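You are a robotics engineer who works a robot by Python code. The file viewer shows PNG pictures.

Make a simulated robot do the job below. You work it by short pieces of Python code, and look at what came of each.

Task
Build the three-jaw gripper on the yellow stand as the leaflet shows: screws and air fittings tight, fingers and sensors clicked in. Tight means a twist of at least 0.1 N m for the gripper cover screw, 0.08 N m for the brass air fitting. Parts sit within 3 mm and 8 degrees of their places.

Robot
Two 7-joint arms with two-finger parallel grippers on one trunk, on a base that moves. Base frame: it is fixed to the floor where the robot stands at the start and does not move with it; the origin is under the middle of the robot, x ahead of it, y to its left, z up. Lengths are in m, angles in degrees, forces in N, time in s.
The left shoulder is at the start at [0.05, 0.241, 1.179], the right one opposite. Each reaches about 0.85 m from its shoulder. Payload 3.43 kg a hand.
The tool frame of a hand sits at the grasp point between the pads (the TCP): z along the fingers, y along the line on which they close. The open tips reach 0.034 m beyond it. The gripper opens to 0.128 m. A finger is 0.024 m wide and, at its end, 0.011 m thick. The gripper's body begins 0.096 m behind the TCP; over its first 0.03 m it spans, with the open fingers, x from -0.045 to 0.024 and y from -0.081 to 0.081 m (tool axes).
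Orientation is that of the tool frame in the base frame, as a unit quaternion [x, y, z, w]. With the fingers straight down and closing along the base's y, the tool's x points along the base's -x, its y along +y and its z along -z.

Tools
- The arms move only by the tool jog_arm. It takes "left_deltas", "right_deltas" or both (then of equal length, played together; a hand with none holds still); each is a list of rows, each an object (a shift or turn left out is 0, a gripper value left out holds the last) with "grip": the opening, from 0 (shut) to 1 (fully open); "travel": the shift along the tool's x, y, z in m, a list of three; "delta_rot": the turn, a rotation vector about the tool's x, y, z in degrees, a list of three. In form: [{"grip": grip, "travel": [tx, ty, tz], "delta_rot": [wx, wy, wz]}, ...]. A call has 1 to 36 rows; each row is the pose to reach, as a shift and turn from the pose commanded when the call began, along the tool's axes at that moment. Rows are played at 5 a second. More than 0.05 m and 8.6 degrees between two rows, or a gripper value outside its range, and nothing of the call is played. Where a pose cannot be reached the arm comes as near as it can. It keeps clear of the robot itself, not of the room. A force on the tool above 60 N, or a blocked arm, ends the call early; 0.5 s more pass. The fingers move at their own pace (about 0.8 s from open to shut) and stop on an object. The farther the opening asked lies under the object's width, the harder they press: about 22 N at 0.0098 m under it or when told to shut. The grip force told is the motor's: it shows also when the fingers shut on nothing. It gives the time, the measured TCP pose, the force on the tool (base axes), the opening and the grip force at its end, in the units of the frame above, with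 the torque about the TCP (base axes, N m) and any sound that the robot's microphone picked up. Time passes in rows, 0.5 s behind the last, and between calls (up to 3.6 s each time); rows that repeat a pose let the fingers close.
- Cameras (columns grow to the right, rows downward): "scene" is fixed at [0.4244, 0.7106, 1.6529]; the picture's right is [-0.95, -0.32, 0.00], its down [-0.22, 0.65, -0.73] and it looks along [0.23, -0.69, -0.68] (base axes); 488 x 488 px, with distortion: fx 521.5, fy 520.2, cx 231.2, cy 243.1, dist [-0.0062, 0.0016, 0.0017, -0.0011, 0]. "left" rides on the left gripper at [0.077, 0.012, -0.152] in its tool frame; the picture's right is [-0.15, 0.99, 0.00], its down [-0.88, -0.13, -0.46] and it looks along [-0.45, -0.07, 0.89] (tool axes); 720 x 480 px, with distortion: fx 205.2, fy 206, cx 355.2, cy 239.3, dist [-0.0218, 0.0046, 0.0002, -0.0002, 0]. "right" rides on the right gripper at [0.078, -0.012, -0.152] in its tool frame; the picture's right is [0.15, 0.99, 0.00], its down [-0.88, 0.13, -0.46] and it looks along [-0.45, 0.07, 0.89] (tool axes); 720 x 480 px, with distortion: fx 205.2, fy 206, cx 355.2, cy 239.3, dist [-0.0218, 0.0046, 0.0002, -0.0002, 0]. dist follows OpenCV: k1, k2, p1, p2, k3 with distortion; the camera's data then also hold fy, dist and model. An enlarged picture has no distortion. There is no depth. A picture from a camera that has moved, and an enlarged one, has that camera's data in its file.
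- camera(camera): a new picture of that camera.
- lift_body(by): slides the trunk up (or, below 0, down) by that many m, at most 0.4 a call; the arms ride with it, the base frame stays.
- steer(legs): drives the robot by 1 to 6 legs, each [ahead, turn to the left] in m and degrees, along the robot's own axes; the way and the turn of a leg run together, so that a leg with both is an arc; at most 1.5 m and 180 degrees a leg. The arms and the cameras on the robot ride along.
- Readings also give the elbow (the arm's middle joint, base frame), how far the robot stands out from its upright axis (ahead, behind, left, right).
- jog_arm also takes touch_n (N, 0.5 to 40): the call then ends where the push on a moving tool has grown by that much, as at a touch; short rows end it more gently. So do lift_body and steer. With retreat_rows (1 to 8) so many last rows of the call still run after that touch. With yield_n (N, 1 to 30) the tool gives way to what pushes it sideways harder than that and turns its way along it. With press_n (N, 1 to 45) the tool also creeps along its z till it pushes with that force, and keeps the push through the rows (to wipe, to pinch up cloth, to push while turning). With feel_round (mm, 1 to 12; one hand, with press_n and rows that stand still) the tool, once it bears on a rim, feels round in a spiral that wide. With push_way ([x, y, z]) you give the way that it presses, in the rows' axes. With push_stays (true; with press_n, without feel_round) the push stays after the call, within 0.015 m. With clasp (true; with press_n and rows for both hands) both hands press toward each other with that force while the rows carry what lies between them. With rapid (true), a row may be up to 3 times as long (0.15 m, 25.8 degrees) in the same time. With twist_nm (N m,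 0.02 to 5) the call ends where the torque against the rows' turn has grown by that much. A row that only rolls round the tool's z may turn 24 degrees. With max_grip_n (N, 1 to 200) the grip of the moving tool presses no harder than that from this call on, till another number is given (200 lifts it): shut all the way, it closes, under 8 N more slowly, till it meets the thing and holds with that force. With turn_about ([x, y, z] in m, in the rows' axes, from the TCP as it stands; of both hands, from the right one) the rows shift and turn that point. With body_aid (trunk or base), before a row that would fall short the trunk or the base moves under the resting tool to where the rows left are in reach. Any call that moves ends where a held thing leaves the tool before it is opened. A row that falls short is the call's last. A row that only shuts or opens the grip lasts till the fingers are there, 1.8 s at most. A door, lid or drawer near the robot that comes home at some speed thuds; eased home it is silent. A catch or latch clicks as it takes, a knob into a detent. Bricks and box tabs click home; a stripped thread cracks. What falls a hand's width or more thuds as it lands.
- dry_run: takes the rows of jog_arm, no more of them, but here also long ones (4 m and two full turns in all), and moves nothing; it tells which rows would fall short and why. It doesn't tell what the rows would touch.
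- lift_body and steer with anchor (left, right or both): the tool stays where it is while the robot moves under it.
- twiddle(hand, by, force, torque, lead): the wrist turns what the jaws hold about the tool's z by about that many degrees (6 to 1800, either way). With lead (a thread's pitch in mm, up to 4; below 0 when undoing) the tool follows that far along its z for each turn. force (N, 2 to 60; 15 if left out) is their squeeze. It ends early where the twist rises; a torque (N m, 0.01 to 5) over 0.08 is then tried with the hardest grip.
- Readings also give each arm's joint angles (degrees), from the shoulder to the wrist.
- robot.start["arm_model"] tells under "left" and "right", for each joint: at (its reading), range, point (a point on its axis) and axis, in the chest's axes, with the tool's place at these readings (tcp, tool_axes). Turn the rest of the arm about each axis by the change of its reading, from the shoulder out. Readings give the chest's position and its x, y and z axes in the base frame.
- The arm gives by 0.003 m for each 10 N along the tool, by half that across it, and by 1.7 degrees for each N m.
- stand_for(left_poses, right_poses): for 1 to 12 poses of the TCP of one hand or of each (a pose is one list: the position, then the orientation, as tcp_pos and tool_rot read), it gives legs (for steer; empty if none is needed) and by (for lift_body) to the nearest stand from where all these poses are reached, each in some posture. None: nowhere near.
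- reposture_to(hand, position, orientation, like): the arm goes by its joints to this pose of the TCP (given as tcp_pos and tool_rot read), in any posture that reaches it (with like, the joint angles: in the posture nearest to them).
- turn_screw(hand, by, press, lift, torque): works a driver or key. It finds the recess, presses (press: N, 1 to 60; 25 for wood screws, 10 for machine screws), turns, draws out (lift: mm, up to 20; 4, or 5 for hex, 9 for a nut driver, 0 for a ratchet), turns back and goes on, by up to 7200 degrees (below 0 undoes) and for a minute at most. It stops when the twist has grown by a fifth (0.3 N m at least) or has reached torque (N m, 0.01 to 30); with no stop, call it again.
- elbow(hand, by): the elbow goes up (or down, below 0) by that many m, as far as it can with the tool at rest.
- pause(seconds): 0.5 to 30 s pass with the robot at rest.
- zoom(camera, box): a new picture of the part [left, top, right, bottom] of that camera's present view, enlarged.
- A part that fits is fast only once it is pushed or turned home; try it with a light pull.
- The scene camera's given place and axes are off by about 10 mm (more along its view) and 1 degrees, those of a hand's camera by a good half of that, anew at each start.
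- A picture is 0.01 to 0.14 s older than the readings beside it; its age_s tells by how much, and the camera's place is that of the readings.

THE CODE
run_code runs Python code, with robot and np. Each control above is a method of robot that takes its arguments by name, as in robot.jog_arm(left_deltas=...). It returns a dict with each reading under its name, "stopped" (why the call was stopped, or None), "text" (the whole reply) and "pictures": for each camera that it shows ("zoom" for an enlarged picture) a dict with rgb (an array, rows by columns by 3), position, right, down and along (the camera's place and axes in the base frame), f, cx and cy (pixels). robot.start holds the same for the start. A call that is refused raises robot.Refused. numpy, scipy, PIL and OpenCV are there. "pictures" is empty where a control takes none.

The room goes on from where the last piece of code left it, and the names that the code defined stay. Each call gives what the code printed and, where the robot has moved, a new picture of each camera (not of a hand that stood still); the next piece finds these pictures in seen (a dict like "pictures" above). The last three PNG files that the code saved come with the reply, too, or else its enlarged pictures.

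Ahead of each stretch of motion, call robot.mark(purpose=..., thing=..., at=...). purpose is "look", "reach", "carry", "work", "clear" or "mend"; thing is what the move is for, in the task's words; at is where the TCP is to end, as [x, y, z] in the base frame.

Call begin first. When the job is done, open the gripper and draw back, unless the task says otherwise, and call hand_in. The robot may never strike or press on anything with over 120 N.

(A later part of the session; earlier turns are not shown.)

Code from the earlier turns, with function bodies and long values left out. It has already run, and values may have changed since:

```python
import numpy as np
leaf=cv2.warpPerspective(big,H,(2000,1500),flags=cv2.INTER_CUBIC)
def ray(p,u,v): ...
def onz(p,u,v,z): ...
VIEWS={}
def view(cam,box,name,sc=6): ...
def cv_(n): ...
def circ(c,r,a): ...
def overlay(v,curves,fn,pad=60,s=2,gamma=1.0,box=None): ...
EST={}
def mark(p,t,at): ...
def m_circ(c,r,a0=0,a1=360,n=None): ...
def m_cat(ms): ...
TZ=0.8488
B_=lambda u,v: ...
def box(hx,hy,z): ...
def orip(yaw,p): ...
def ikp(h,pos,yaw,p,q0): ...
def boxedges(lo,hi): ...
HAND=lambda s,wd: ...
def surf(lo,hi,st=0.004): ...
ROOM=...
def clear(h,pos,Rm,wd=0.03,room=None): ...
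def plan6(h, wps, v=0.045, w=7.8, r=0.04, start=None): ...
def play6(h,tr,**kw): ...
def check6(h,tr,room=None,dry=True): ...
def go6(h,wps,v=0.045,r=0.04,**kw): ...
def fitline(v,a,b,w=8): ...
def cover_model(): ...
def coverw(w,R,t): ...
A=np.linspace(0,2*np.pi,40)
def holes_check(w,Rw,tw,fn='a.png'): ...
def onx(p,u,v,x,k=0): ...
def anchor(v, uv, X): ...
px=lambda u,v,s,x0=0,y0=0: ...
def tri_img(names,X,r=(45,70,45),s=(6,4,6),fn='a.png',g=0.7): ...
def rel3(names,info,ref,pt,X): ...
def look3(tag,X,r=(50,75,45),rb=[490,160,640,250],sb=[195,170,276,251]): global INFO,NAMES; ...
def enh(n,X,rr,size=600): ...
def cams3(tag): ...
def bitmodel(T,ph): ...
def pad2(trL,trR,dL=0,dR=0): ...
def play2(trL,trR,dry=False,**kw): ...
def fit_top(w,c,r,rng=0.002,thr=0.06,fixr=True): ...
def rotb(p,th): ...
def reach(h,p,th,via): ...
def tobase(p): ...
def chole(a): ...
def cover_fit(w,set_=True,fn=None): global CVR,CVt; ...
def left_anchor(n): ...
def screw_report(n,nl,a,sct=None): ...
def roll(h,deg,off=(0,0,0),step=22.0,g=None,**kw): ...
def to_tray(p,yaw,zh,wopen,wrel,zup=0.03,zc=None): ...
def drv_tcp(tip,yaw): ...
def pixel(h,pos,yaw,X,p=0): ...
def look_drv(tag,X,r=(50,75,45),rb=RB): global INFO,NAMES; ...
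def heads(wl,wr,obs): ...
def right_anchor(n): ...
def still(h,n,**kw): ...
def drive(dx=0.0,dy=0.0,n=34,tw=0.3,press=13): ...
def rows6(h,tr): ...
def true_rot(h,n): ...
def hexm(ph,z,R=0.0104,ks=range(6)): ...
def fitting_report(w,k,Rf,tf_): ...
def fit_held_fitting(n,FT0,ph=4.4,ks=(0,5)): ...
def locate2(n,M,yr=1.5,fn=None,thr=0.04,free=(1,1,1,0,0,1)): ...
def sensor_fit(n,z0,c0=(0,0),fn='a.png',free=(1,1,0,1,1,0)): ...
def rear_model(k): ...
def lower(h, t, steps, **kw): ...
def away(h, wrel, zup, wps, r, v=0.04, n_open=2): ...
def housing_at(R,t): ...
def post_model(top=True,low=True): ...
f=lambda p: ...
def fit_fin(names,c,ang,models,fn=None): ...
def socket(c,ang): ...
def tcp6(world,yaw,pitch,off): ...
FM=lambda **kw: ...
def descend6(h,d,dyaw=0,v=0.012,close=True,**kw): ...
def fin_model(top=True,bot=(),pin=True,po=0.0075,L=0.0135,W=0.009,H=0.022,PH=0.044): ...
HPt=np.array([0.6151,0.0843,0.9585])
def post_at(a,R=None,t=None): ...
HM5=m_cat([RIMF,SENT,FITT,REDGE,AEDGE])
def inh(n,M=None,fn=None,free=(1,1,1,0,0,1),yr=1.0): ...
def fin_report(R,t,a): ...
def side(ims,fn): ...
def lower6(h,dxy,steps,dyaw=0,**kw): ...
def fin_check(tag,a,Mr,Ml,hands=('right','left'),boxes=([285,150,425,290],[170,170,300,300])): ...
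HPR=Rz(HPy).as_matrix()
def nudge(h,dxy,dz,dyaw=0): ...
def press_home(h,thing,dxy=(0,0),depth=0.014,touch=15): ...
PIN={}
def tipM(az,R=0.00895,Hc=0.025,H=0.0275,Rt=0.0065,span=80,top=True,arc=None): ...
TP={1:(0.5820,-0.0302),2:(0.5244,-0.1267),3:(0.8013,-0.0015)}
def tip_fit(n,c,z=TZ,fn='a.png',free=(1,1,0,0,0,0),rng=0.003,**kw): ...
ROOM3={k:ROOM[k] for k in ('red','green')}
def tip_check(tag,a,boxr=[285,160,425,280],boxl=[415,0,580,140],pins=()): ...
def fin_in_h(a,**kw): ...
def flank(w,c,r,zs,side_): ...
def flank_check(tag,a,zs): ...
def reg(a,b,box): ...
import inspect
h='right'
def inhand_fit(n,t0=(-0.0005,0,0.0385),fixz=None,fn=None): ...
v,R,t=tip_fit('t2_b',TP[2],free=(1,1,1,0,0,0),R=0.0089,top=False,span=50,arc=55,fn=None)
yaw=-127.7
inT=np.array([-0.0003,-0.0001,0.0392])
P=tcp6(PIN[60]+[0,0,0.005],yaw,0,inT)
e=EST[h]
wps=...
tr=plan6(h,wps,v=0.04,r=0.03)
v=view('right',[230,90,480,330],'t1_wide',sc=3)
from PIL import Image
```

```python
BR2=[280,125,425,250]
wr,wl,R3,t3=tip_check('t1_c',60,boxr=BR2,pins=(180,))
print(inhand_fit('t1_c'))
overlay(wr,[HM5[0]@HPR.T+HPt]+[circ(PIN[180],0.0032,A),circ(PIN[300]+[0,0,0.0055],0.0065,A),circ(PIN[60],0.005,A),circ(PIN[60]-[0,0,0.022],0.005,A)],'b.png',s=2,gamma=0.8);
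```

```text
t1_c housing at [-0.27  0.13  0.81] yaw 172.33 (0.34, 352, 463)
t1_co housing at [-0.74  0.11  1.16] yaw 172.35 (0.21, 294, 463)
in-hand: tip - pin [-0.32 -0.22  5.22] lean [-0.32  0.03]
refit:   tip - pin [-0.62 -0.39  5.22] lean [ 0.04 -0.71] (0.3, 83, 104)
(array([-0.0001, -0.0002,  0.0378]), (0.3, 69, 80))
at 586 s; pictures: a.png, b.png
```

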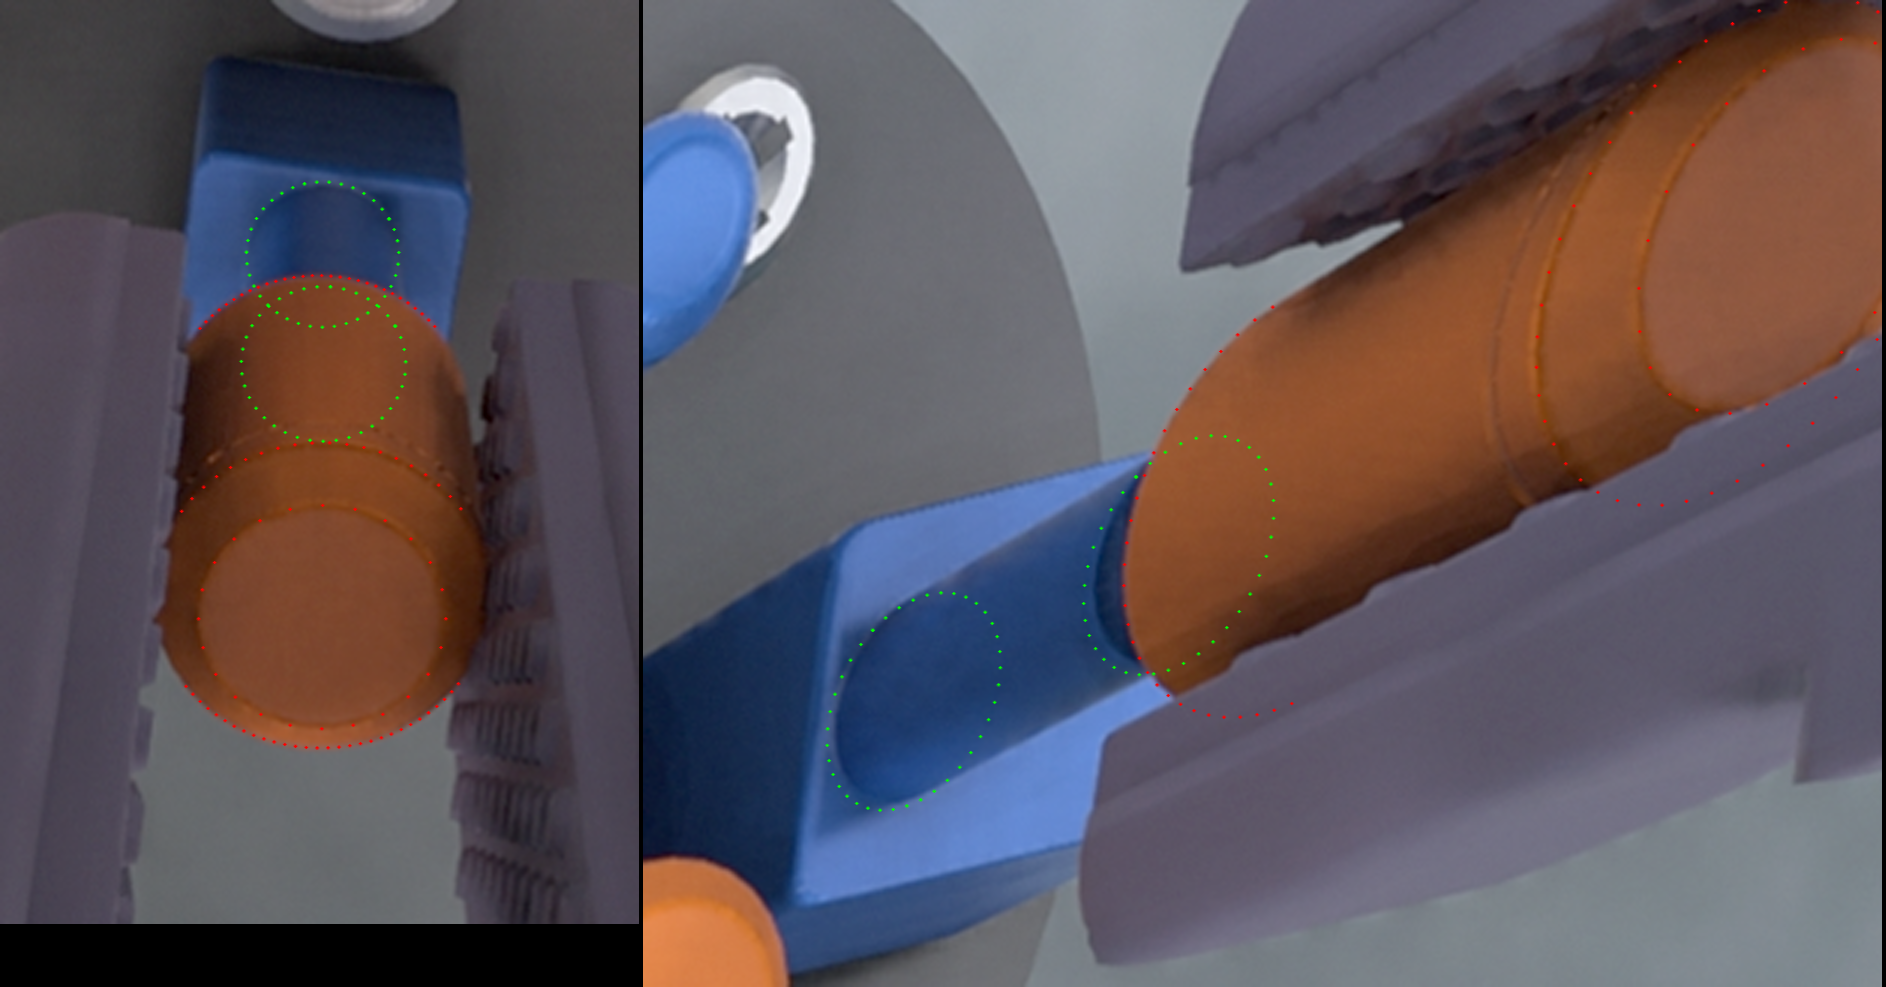

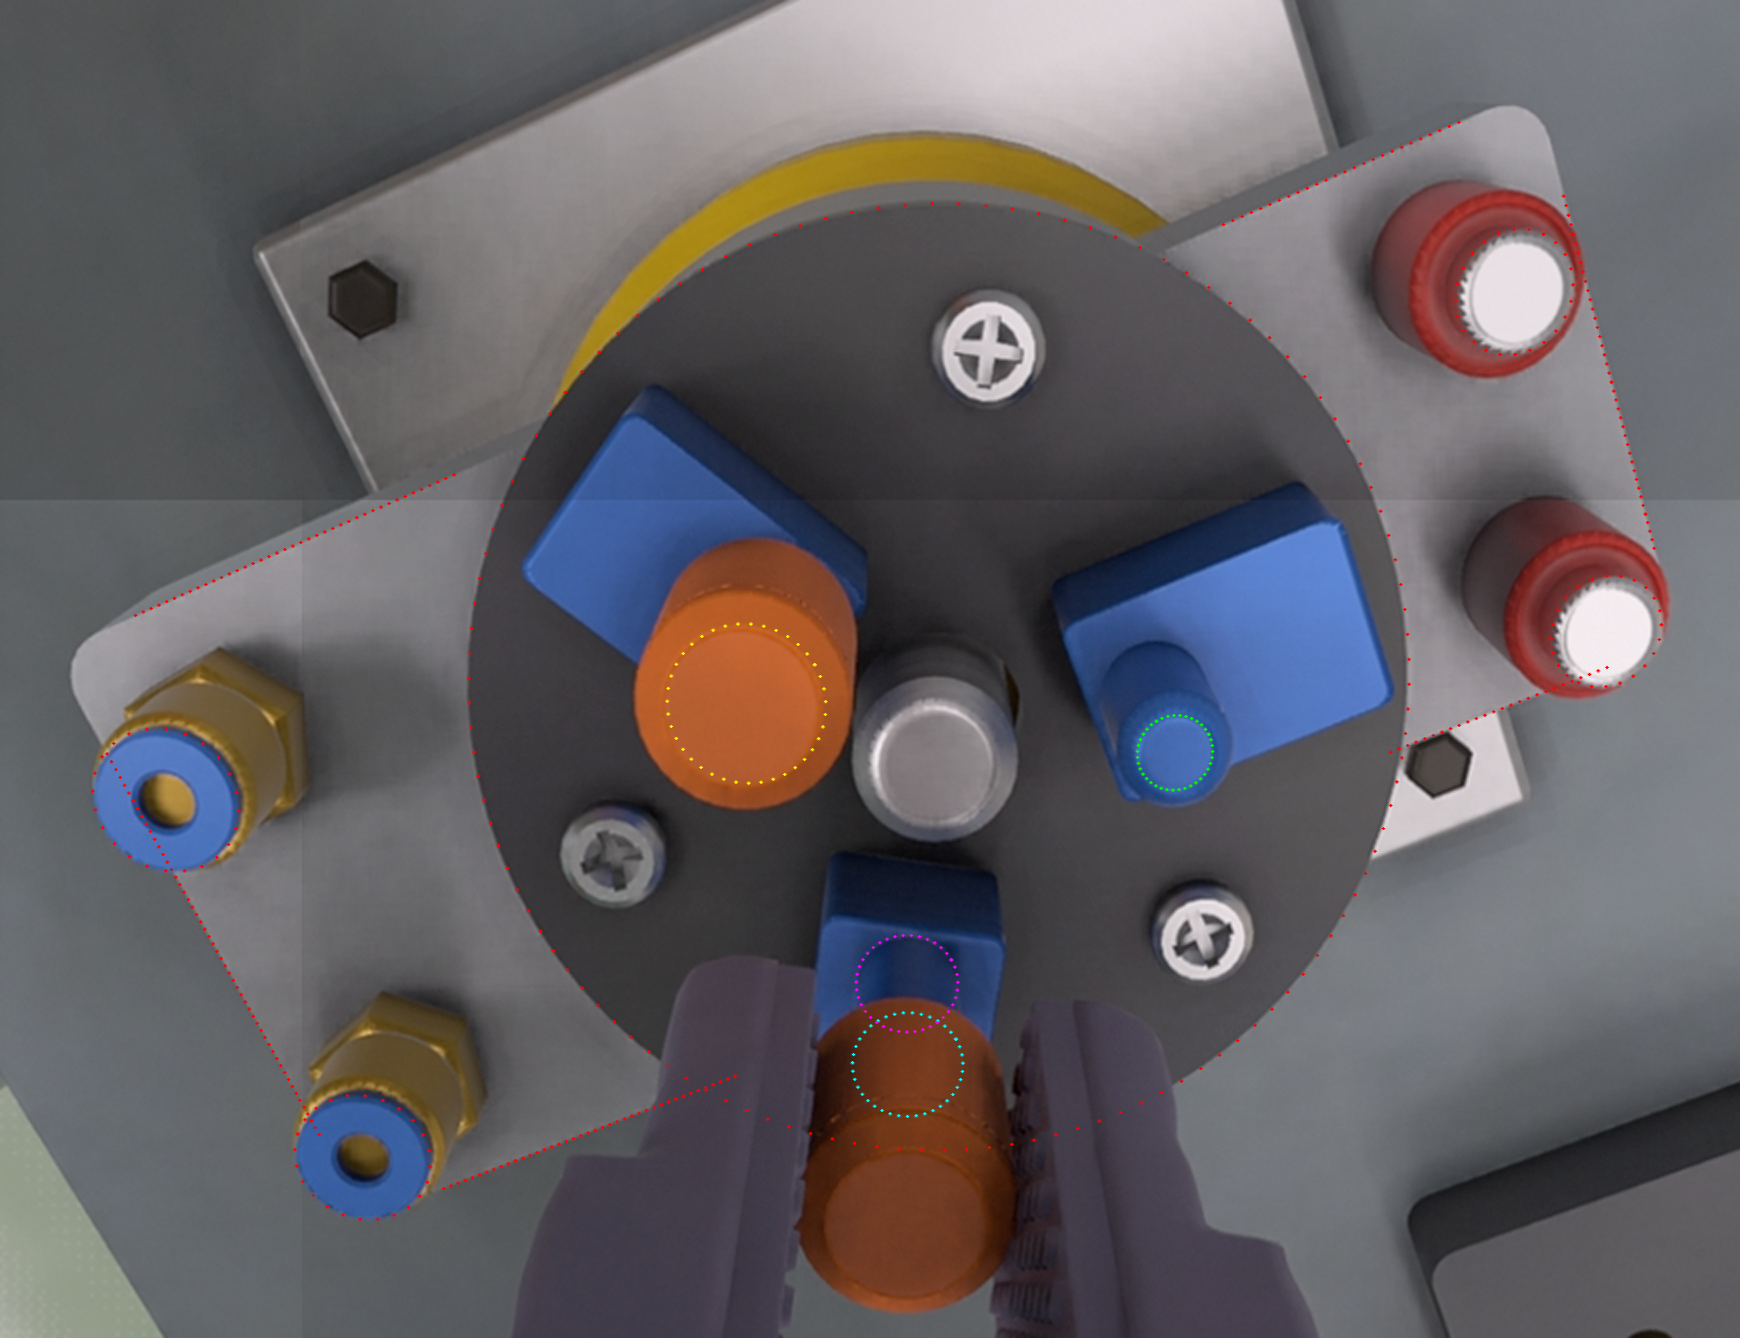

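```python
mark('carry','orange tip',EST[h][:3]+[0,0,-0.004])
r=nudge(h,(0.0,0.0001),0.004)
wr,wl,R3,t3=tip_check('t1_d',60,boxr=BR2,pins=(180,))
```

```text
t 586.5 | stopped: None
  right tcp [0.6026, 0.0674, 1.052] yaw -127.54 tilt [ 0.26 -0.  ] est [   0.6027    0.068     1.0506 -127.7   ] F [0.2, -0.4, -0.5] T [0.01, -0.03, -0.01] w 0.0171 gf 22.1 q [104.8, -3.9, -82.2, 90.2, -75.5, 96.6, 41.9]
  >> right joints allow a turn about the tool's z of: [160.0, -210.0]
t1_d housing at [0.19 0.49 1.4 ] yaw 172.32 (0.4, 346, 463)
t1_do housing at [-0.83  0.1   1.16] yaw 172.34 (0.24, 292, 463)
in-hand: tip - pin [-0.24 -0.08  0.48] lean [-0.41  0.15]
refit:   tip - pin [-0.51 -0.25  0.48] lean [-0.14 -0.61] (0.32, 85, 104)
at 587 s; pictures: scene, right, a.png
```

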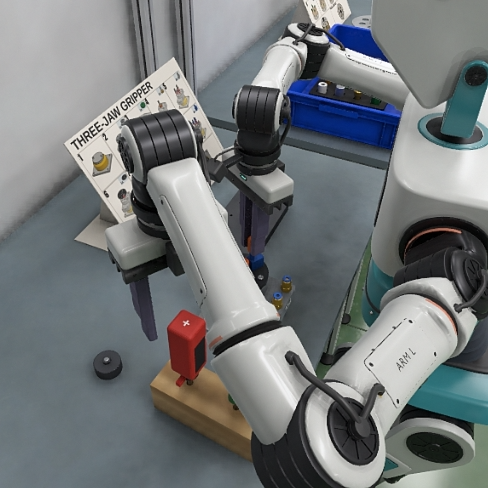

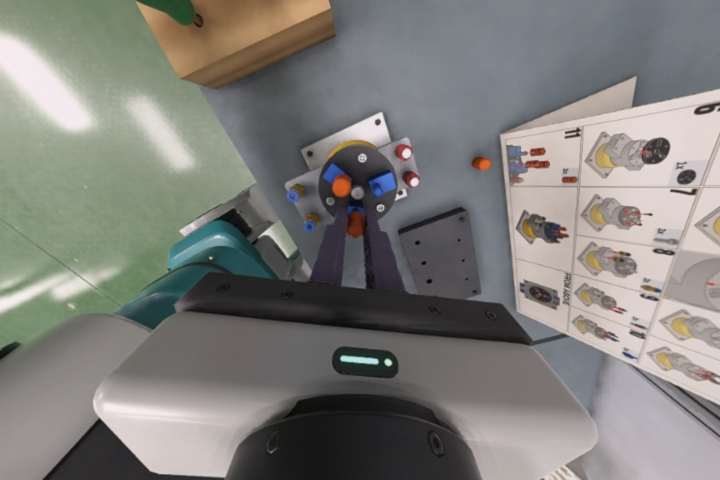

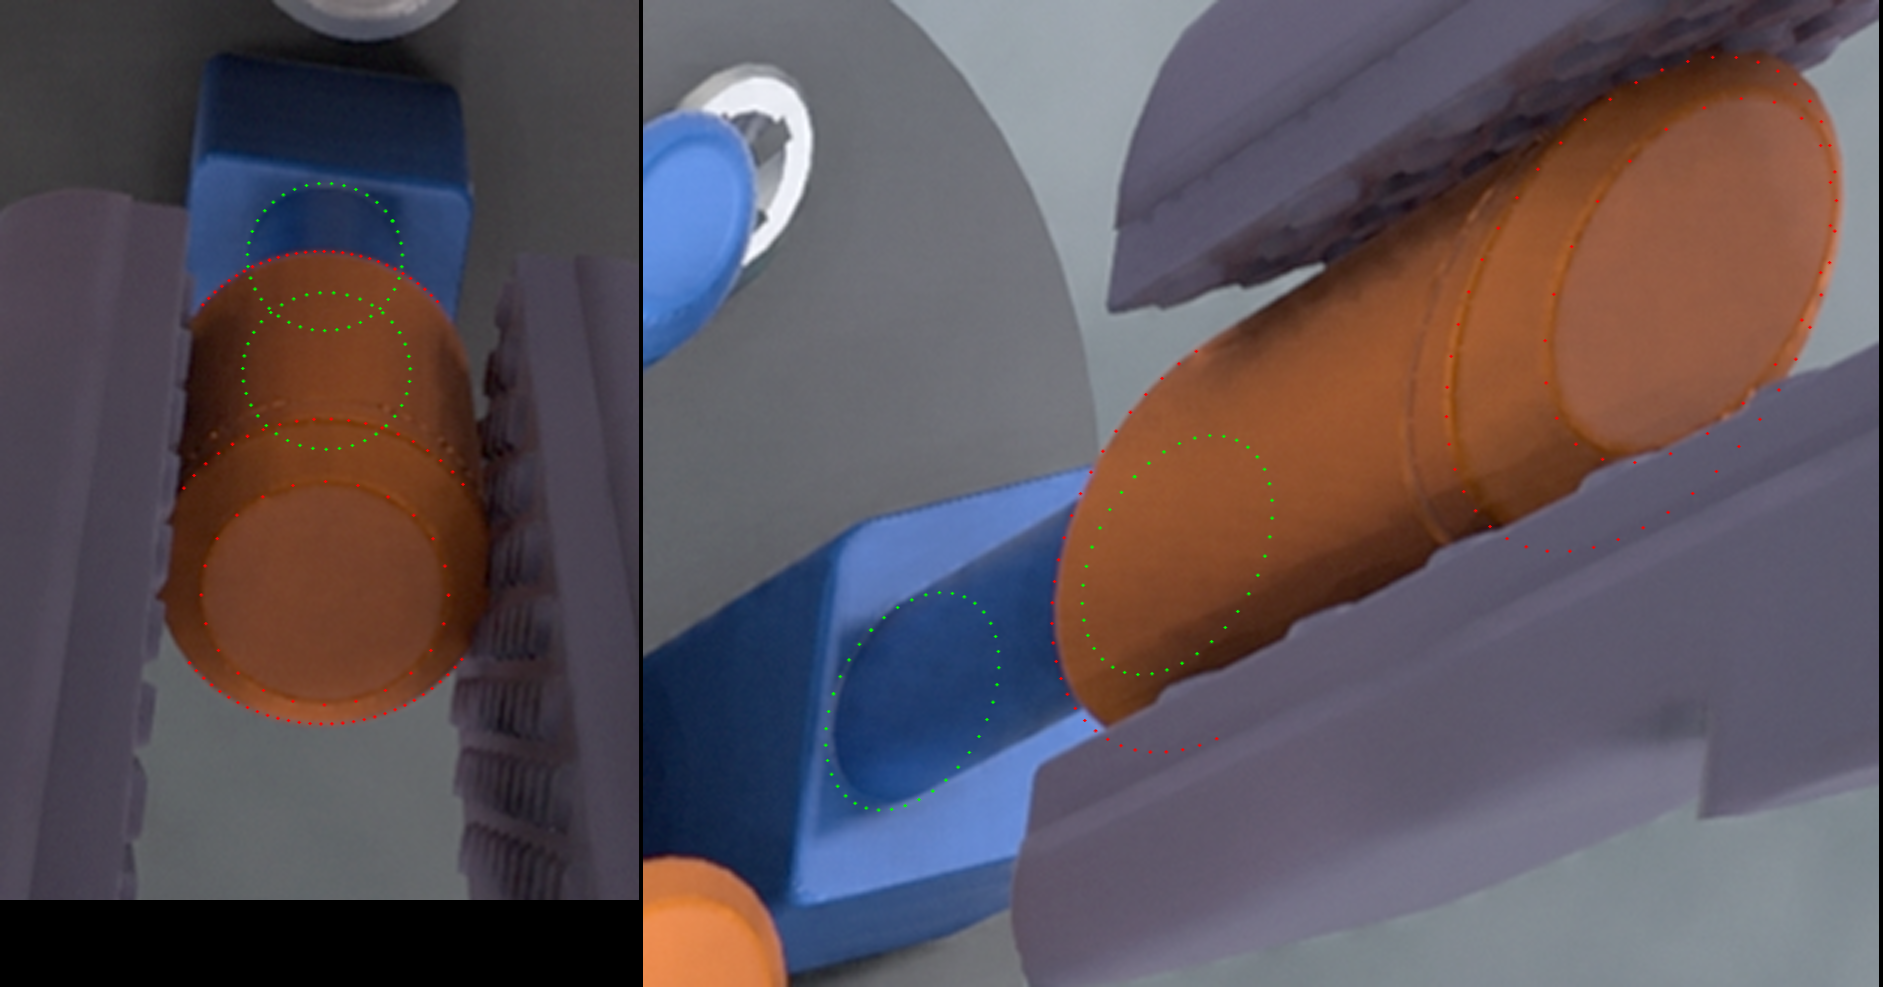

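```python
mark('carry','orange tip',EST[h][:3]+[0,0,-0.019])
z0=EST[h][2]
r=lower6(h,(0.0001,0.0),[0.0008,0.0018,0.003,0.0045,0.0065,0.009,0.012,0.015,0.0175,0.019],touch_n=6)
print(r['text'][:600]); print(EST[h][2]-z0)
```

```text
t 589.0 | stopped: None
  right tcp [0.6012, 0.0666, 1.0322] yaw -127.54 tilt [ 0.26 -0.  ] est [   0.6028    0.068     1.0316 -127.7   ] F [0.4, -0.7, -0.3] T [0.01, 0.01, 0.0] w 0.0171 gf 22.4 q [103.1, -3.7, -83.9, 91.5, -77.1, 94.9, 42.4]
  >> right joints allow a turn about the tool's z of: [160.0, -210.0]
time_s: 589.0
left_tcp_pos: [0.6316, 0.3189, 1.139]
left_tool_rot: [0.94, -0.341, 0.001, 0.001]
left_ft_force: [-0.4, 0.4, -1.0]
left_torque: [0.01, 0.02, 0.01]
left_gripper_width: 0.0692
left_finger_force: 0.1
left_joint angles: [130.2, 69.4, -97.6, 108.7, -65.8, 113.4, 5.1]
left_elbow: [0.4261, 0.501, 1.251]
right_tcp_pos: [0.6012, 0.0666, 1.0322]
right_tool_rot: [0.897, 0.442, 0.002, 0.001]
right_ft_force: [0.4, -0.7, -0.3]
right_torque: [0.01, 0.01, 0.0]
right_gripper_width: 0.0171
right_finger_force: 22.4
right_joint angles: [103.1, -3.7, -83.9, 91.5, -77.1, 94.9, 42.4]
right_elbow: [0.60
-0.018999999999999906
at 589 s; pictures: scene, right
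```

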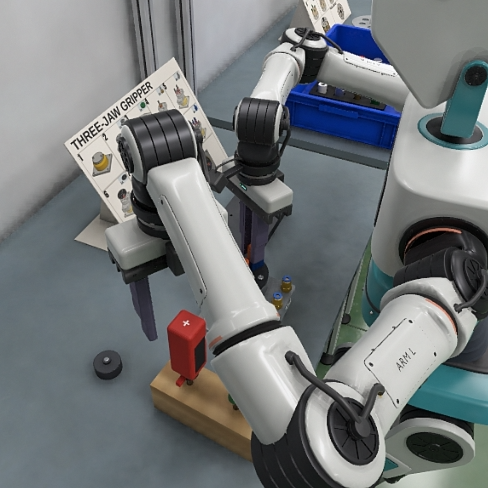

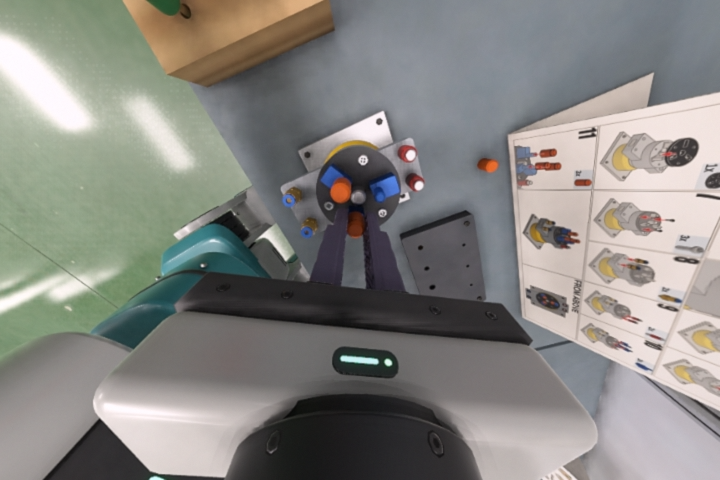

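```python
r=press_home(h,'orange tip',(0,0),depth=0.013,touch=14)
print([l for l in r['text'].split('\n') if 'sound' in l or 'stopped' in l])
wr,wl,R3,t3=tip_check('t1_e',60,boxr=[275,125,435,255],pins=(180,))
```

```text
t 591.4 | stopped: stopped in row 9 (right hand): the force on the tool changed by as much as was asked; the commanded pose now lies on the row's line, as far along as the tool got
  right tcp [0.6018, 0.0681, 1.0294] yaw -127.54 tilt [ 0.26 -0.  ] est [   0.6028    0.068     1.0294 -127.7   ] F [0.6, 0.3, 1.6] T [-0.02, 0.0, 0.06] w 0.0171 gf 22.4 q [102.9, -3.7, -84.1, 91.7, -77.3, 94.6, 42.5]
  >> right joints allow a turn about the tool's z of: [150.0, -210.0]
  >> stopped in row 9 (right hand): the force on the tool changed by as much as was asked; the commanded pose now lies on the row's line, as far along as the tool got
["stopped in row 9 (right hand): the force on the tool changed by as much as was asked; the commanded pose now lies on the row's line, as far along as the tool got"]
t1_e housing at [0.08 0.85 0.25] yaw 172.27 (0.31, 322, 463)
t1_eo housing at [-0.74  0.12  1.31] yaw 172.33 (0.25, 289, 463)
in-hand: tip - pin [ -0.59   0.41 -21.2 ] lean [-0.31  0.05]
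refit:   tip - pin [ -0.85   0.27 -21.2 ] lean [-0.4  -0.96] (0.34, 97, 104)
at 591 s; pictures: scene, right, a.png
```

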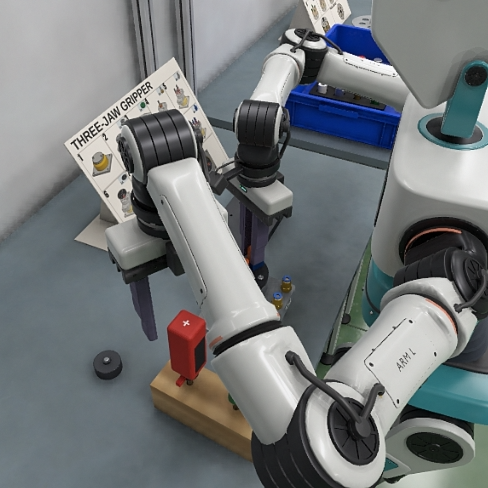

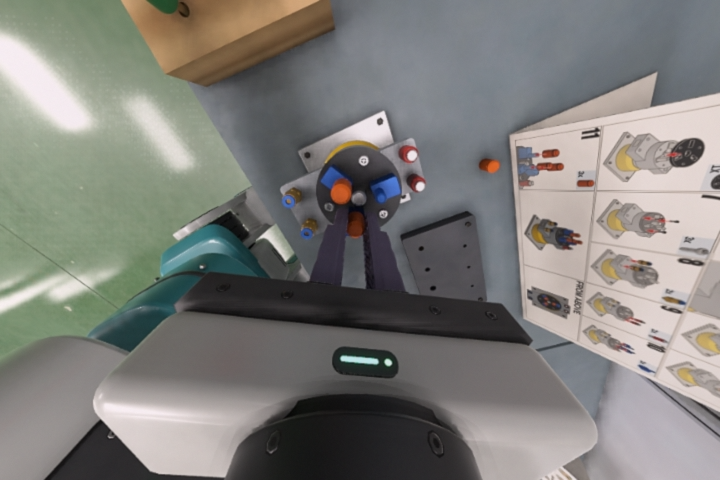

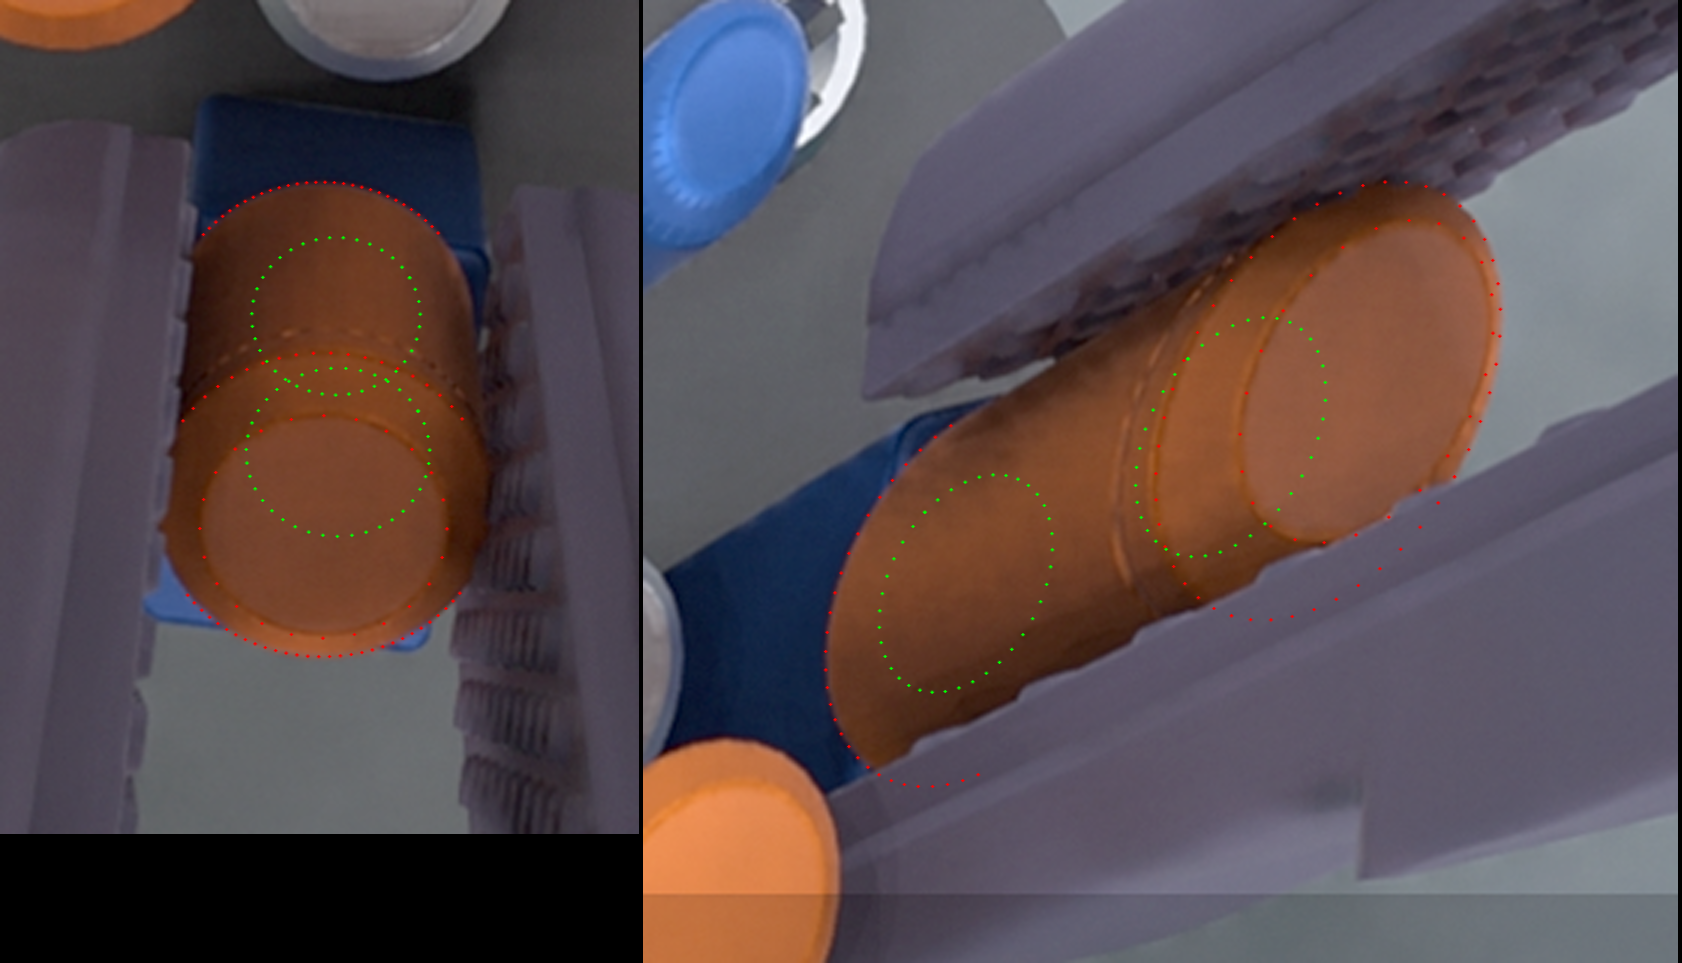

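```python
view('right',[440,120,540,200],'t3_far')
v,R,t=tip_fit('t3_far',TP[3],z=TZ+0.001,rng=0.006,fn='a.png',R=0.0089)
print(ROOM.keys())
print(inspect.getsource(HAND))
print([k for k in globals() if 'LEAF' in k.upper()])
```

```text
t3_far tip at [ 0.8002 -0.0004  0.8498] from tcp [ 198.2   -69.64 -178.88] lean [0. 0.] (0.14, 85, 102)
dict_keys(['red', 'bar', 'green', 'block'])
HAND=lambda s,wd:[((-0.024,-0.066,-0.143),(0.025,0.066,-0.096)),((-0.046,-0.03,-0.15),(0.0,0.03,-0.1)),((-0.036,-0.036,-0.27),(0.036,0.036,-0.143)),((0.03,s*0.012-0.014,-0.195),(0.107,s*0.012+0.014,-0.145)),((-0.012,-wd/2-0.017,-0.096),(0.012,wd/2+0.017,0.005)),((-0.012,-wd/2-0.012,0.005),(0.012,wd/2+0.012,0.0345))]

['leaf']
at 591 s; pictures: a.png
```

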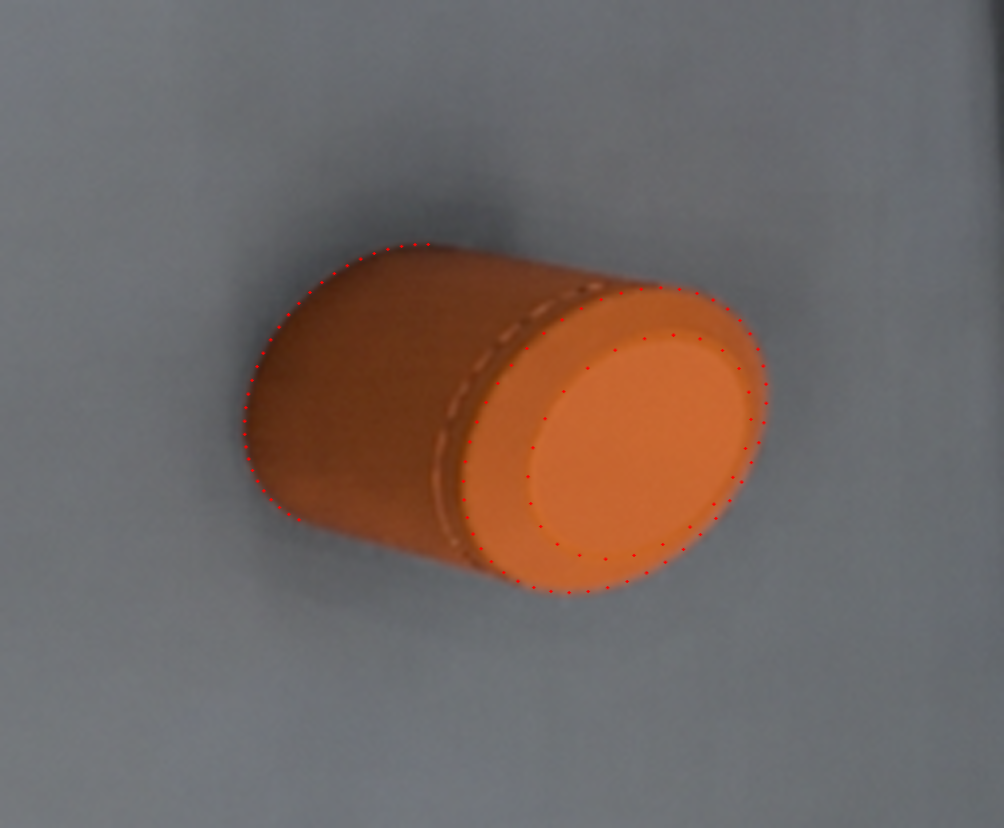

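```python
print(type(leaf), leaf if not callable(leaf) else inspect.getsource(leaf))
print([ (n,VIEWS[n]['cam']) for n in VIEWS if 'lea' in n.lower()])
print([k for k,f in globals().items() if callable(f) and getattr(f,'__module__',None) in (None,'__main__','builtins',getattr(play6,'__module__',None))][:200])
```

```text
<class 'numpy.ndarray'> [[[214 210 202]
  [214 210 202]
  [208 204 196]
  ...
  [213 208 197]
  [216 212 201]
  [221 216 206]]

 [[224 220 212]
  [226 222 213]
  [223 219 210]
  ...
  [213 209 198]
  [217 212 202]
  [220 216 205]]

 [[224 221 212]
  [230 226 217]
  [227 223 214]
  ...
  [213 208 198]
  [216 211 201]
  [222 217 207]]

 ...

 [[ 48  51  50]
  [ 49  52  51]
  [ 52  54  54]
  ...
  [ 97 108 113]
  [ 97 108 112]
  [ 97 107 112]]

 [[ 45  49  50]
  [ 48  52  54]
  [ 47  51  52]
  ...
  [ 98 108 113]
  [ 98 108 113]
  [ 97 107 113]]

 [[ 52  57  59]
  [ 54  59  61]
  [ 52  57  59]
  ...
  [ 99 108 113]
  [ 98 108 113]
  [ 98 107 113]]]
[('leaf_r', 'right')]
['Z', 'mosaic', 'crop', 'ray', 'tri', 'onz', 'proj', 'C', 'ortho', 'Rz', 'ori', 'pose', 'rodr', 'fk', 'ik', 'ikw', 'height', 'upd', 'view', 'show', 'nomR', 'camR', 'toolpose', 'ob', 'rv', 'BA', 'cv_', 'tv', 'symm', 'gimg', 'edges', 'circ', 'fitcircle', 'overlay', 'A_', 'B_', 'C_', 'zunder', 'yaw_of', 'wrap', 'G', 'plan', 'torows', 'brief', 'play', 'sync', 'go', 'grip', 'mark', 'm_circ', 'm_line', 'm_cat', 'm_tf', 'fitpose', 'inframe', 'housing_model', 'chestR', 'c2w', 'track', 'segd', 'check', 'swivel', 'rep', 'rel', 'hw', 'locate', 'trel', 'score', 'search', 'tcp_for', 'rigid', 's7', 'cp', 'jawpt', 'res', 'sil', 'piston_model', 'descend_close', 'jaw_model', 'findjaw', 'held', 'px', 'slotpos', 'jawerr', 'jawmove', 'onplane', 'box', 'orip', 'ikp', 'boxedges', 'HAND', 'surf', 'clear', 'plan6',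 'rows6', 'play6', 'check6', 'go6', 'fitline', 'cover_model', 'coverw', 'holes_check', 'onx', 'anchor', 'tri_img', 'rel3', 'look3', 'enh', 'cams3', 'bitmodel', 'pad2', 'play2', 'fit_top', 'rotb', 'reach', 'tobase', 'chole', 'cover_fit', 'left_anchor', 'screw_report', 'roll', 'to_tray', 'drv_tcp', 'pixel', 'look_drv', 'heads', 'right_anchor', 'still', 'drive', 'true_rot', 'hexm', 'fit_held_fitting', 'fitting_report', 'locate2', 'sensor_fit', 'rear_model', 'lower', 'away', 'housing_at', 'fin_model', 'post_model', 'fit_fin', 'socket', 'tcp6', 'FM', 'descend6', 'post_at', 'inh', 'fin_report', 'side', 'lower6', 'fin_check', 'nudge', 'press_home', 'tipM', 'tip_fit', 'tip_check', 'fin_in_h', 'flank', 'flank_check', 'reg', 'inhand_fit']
at 591 s; pictures: none, as the robot has not moved
```

```python
v=view('right',[480,50,720,400],'leaf_end',sc=3); Image.fromarray(v['rgb']).save('a.png')
v=view('scene',[50,40,240,260],'leaf_end_s',sc=4); Image.fromarray(v['rgb']).save('b.png')
```

```text
at 591 s; pictures: a.png, b.png
```

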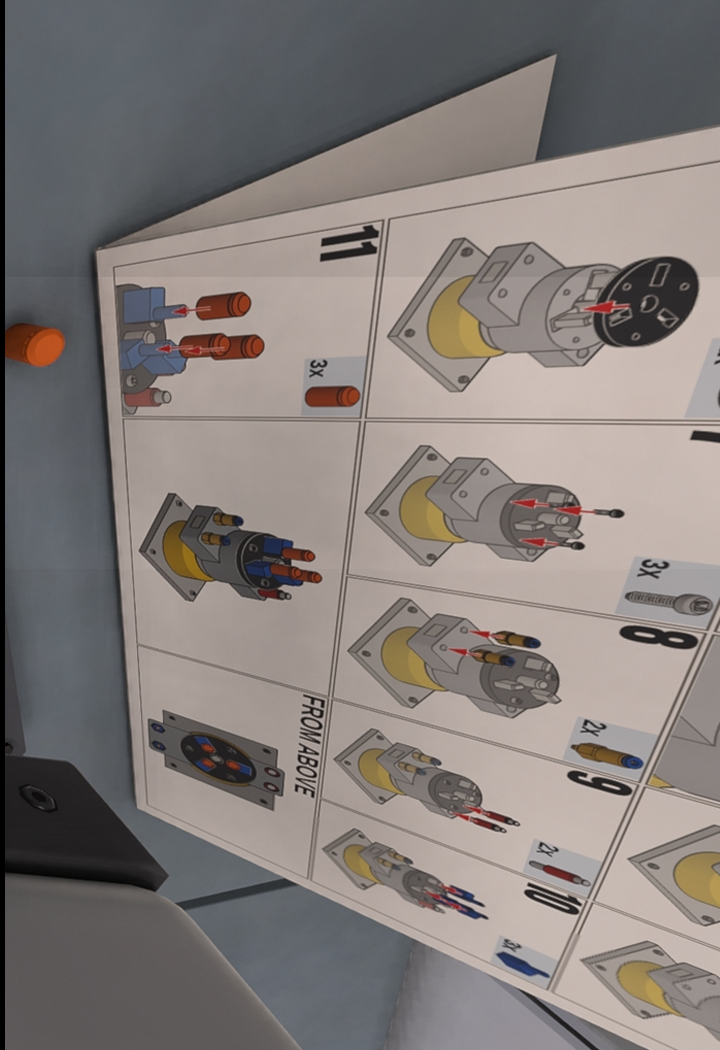

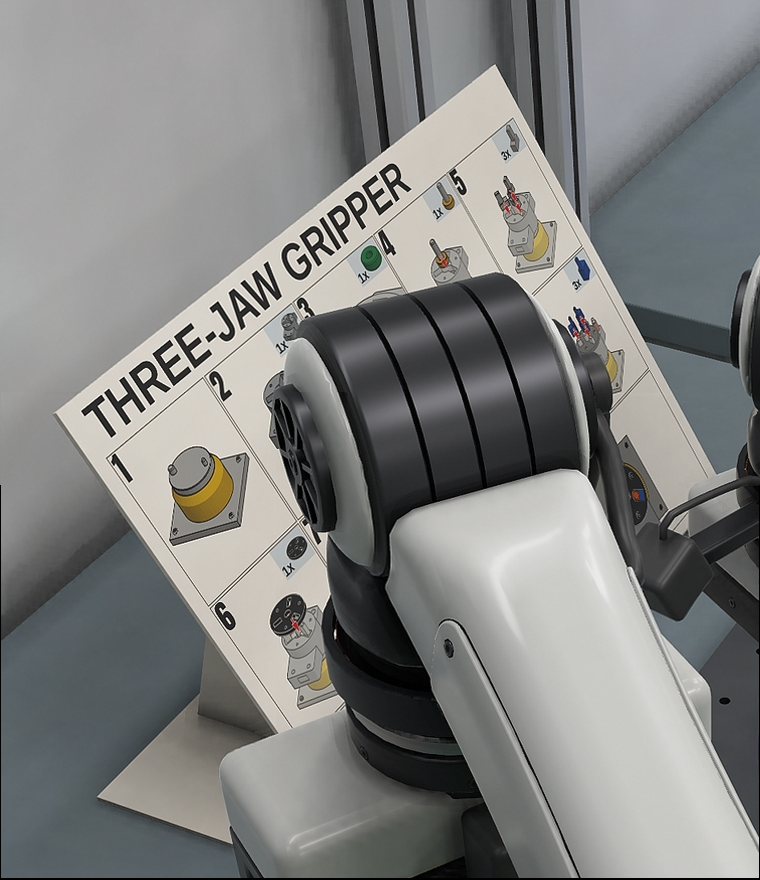

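```python
vr=cv_('leaf_end'); vs=cv_('leaf_end_s')
BL=onz(vr,97,251,0.853); BRt=onz(vr,138,806,0.853); print(BL,BRt)
u=(BRt-BL)/np.linalg.norm(BRt-BL)
# left edge lies in plane through BL perpendicular to u
def hitplane(v,px,py,P0,n):
    o,d=ray(v,px,py); return o+d*((P0-o)@n)/(d@n)
TL=hitplane(vs,55,411,BL,u); TRt=hitplane(vs,497,66,BRt,u); E=hitplane(vr,718,127,BL,u); E2=hitplane(vr,700,1044,BRt,u)
print(TL,TRt,E,E2)
# rays of the left edge: intersect two cameras' planes
def plane_of(v,p,q):
    o,d1=ray(v,*p); _,d2=ray(v,*q); n=np.cross(d1,d2); return o,n/np.linalg.norm(n)
o1,n1=plane_of(vr,(97,251),(718,127)); o2,n2=plane_of(vr,(138,806),(700,1044)); dl=np.cross(n1,n2); dl/=np.linalg.norm(dl)*np.sign(dl[2]); print('edge dir',dl,np.degrees(np.arccos(dl[2])))
nL=np.cross(u,dl); nL*=-np.sign(nL[0]); nL/=np.linalg.norm(nL); print(nL)
def leafclear(p,yaw,wd):
    X=np.vstack([surf(lo,hi) for lo,hi in HAND(-1,wd)])@orip(yaw,0).as_matrix().T+p
    return round(((X-BL)@nL).min()*1000)
for y_ in (-187.5,-170,-150,-130,-110,-97.5):
    print(y_,leafclear(np.array([0.8005,-0.0008,0.8885]),y_,0.033),leafclear(np.array([0.8005,-0.0008,0.916]),y_,0.033))
```

```text
[0.8432 0.0235 0.853 ] [ 0.797  -0.3932  0.853 ]
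[0.9923 0.007  1.1149] [ 0.944  -0.4095  1.114 ] [0.9199 0.0151 0.986 ] [ 0.9189 -0.4067  1.0377]
edge dir [ 0.5588 -0.0813  0.8253] 34.37880734488144
[-0.8205  0.0908  0.5644]
-187.5 23 38
-170 17 33
-150 11 27
-130 8 24
-110 8 24
-97.5 10 25
at 591 s; pictures: none, as the robot has not moved
```

```python
ROOM3['pin60']=(ROOM3['pin60'][0],0,(0.009,0.009),(0.96,1.0165))
TP[3]=(0.8005,-0.0008)
tr=away(h,0.024,0.046,[(0.70,0.03,1.07,-157,0.033),(0.795,0.001,0.985,-185,0.033),(TP[3][0],TP[3][1],0.916,-187.5,0.033)],r=[0.015,0.05,0.04])
for p in tr:
    c=clear(h,p[:3],orip(p[3],0).as_matrix(),p[4]*0.128,ROOM3); k=sorted(c,key=c.get)[:3]
    print(p.round(3),{a:c[a] for a in k},leafclear(p[:3],p[3],p[4]*0.128))
check6(h,tr,room=ROOM3)
```

```text
[   0.603    0.068    1.029 -127.7      0.188    0.   ] {'pin60': -9, 'fin60': 6, 'pin300': 7} 259
[   0.603    0.068    1.029 -127.7      0.188    0.   ] {'pin60': -9, 'fin60': 6, 'pin300': 7} 259
[   0.603    0.068    1.042 -127.7      0.188    0.   ] {'pin60': -9, 'pin300': 7, 'pin180': 12} 267
[   0.604    0.067    1.068 -128.127    0.189    0.   ] {'pin60': 17, 'pin300': 18, 'pin180': 26} 280
[   0.628    0.058    1.074 -135.257    0.206    0.   ] {'pin60': 23, 'pin300': 25, 'pin180': 29} 263
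[   0.652    0.049    1.073 -142.521    0.223    0.   ] {'pin60': 26, 'pin180': 27, 'pin300': 38} 242
[   0.676    0.04     1.069 -149.785    0.239    0.   ] {'pin180': 32, 'pin60': 45, 'fin180': 47} 220
[   0.7      0.031    1.061 -157.048    0.251    0.   ] {'pin180': 47, 'fin180': 47, 'sens': 58} 196
[   0.725    0.023    1.047 -164.312    0.257    0.   ] {'sens': 46, 'fin180': 60, 'hous': 65} 169
[   0.749    0.015    1.026 -171.575    0.258    0.   ] {'sens': 49, 'hous': 79, 'fin180': 83} 139
[   0.774    0.007    1.003 -178.838    0.258    0.   ] {'sens': 73, 'hous': 104, 'tray': 108} 108
[   0.793    0.002    0.972 -184.669    0.258    0.   ] {'tray': 81, 'sens': 95, 'hous': 126} 76
[   0.798   -0.       0.946 -186.397    0.258    0.   ] {'tray': 63, 'sens': 101, 'fin180': 120} 58
[   0.799   -0.       0.93  -187.002    0.258    0.   ] {'tray': 55, 'sens': 92, 'fin180': 115} 47
[   0.8     -0.001    0.921 -187.325    0.258    0.   ] {'tray': 52, 'sens': 87, 'fin180': 113} 42
[   0.8     -0.001    0.917 -187.46     0.258    0.   ] {'tray': 51, 'sens': 85, 'fin180': 112} 39
[   0.8     -0.001    0.916 -187.5      0.258    0.   ] {'tray': 51, 'sens': 84, 'fin180': 112} 38
17 rows, clearance {'red': 143, 'green': 185, 'hous': 28, 'air': 31, 'pin60': -9, 'fin60': 6, 'pin180': 12, 'fin180': 10, 'pin300': 7, 'fin300': 10, 'sens': 45, 'plate': 114, 'tray': 51}
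every row is in reach
at 591 s; pictures: scene
```

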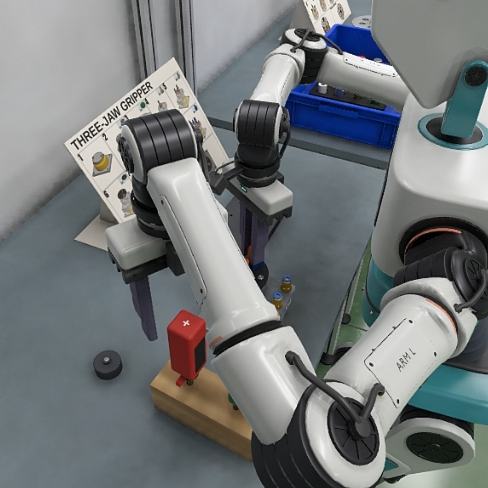

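```python
mark('clear','orange tip',EST[h][:3]); r=play6(h,tr[:2])
assert r['right_gripper_width']>0.021
mark('reach','orange tip',tr[-1][:3]); r=play6(h,tr[2:])
view('right',[295,160,415,265],'t3_a')
v,R,t=tip_fit('t3_a',TP[3],z=TZ+0.002,rng=0.005,free=(1,1,1,0,0,0),R=0.0089,top=False)
print(v['Rt'].T@(t-v['pt']))
view('left',[415,0,580,140],'hs_l4'); Image.fromarray(VIEWS['hs_l4']['rgb']).save('b.png')
```

```text
t 592.4 | stopped: None
  right tcp [0.6019, 0.0681, 1.0294] yaw -127.54 tilt [ 0.26 -0.  ] est [   0.6028    0.068     1.0294 -127.7   ] F [0.2, -0.2, -0.2] T [-0.03, 0.04, 0.0] w 0.024 gf 0.1 q [102.9, -3.7, -84.1, 91.6, -77.3, 94.6, 42.5]
  >> right joints allow a turn about the tool's z of: [150.0, -210.0]
t 595.6 | stopped: None
  right tcp [0.7992, -0.0007, 0.9141] yaw 172.55 tilt [-0.11  0.01] est [   0.8005   -0.0008    0.916  -187.5   ] F [-0.8, -0.9, -0.6] T [-0.03, 0.0, -0.01] w 0.0332 gf 0.0 q [91.3, -2.8, -96.3, 54.9, -85.0, 85.5, 63.1]
  >> right joints allow a turn about the tool's z of: [110.0, -230.0]
t3_a tip at [ 0.8009 -0.0007  0.8502] from tcp [  0.92  -1.18 -63.6 ] lean [0. 0.] (0.19, 70, 78)
[0.0012 0.0012 0.0636]
at 596 s; pictures: scene, right, a.png, b.png
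```

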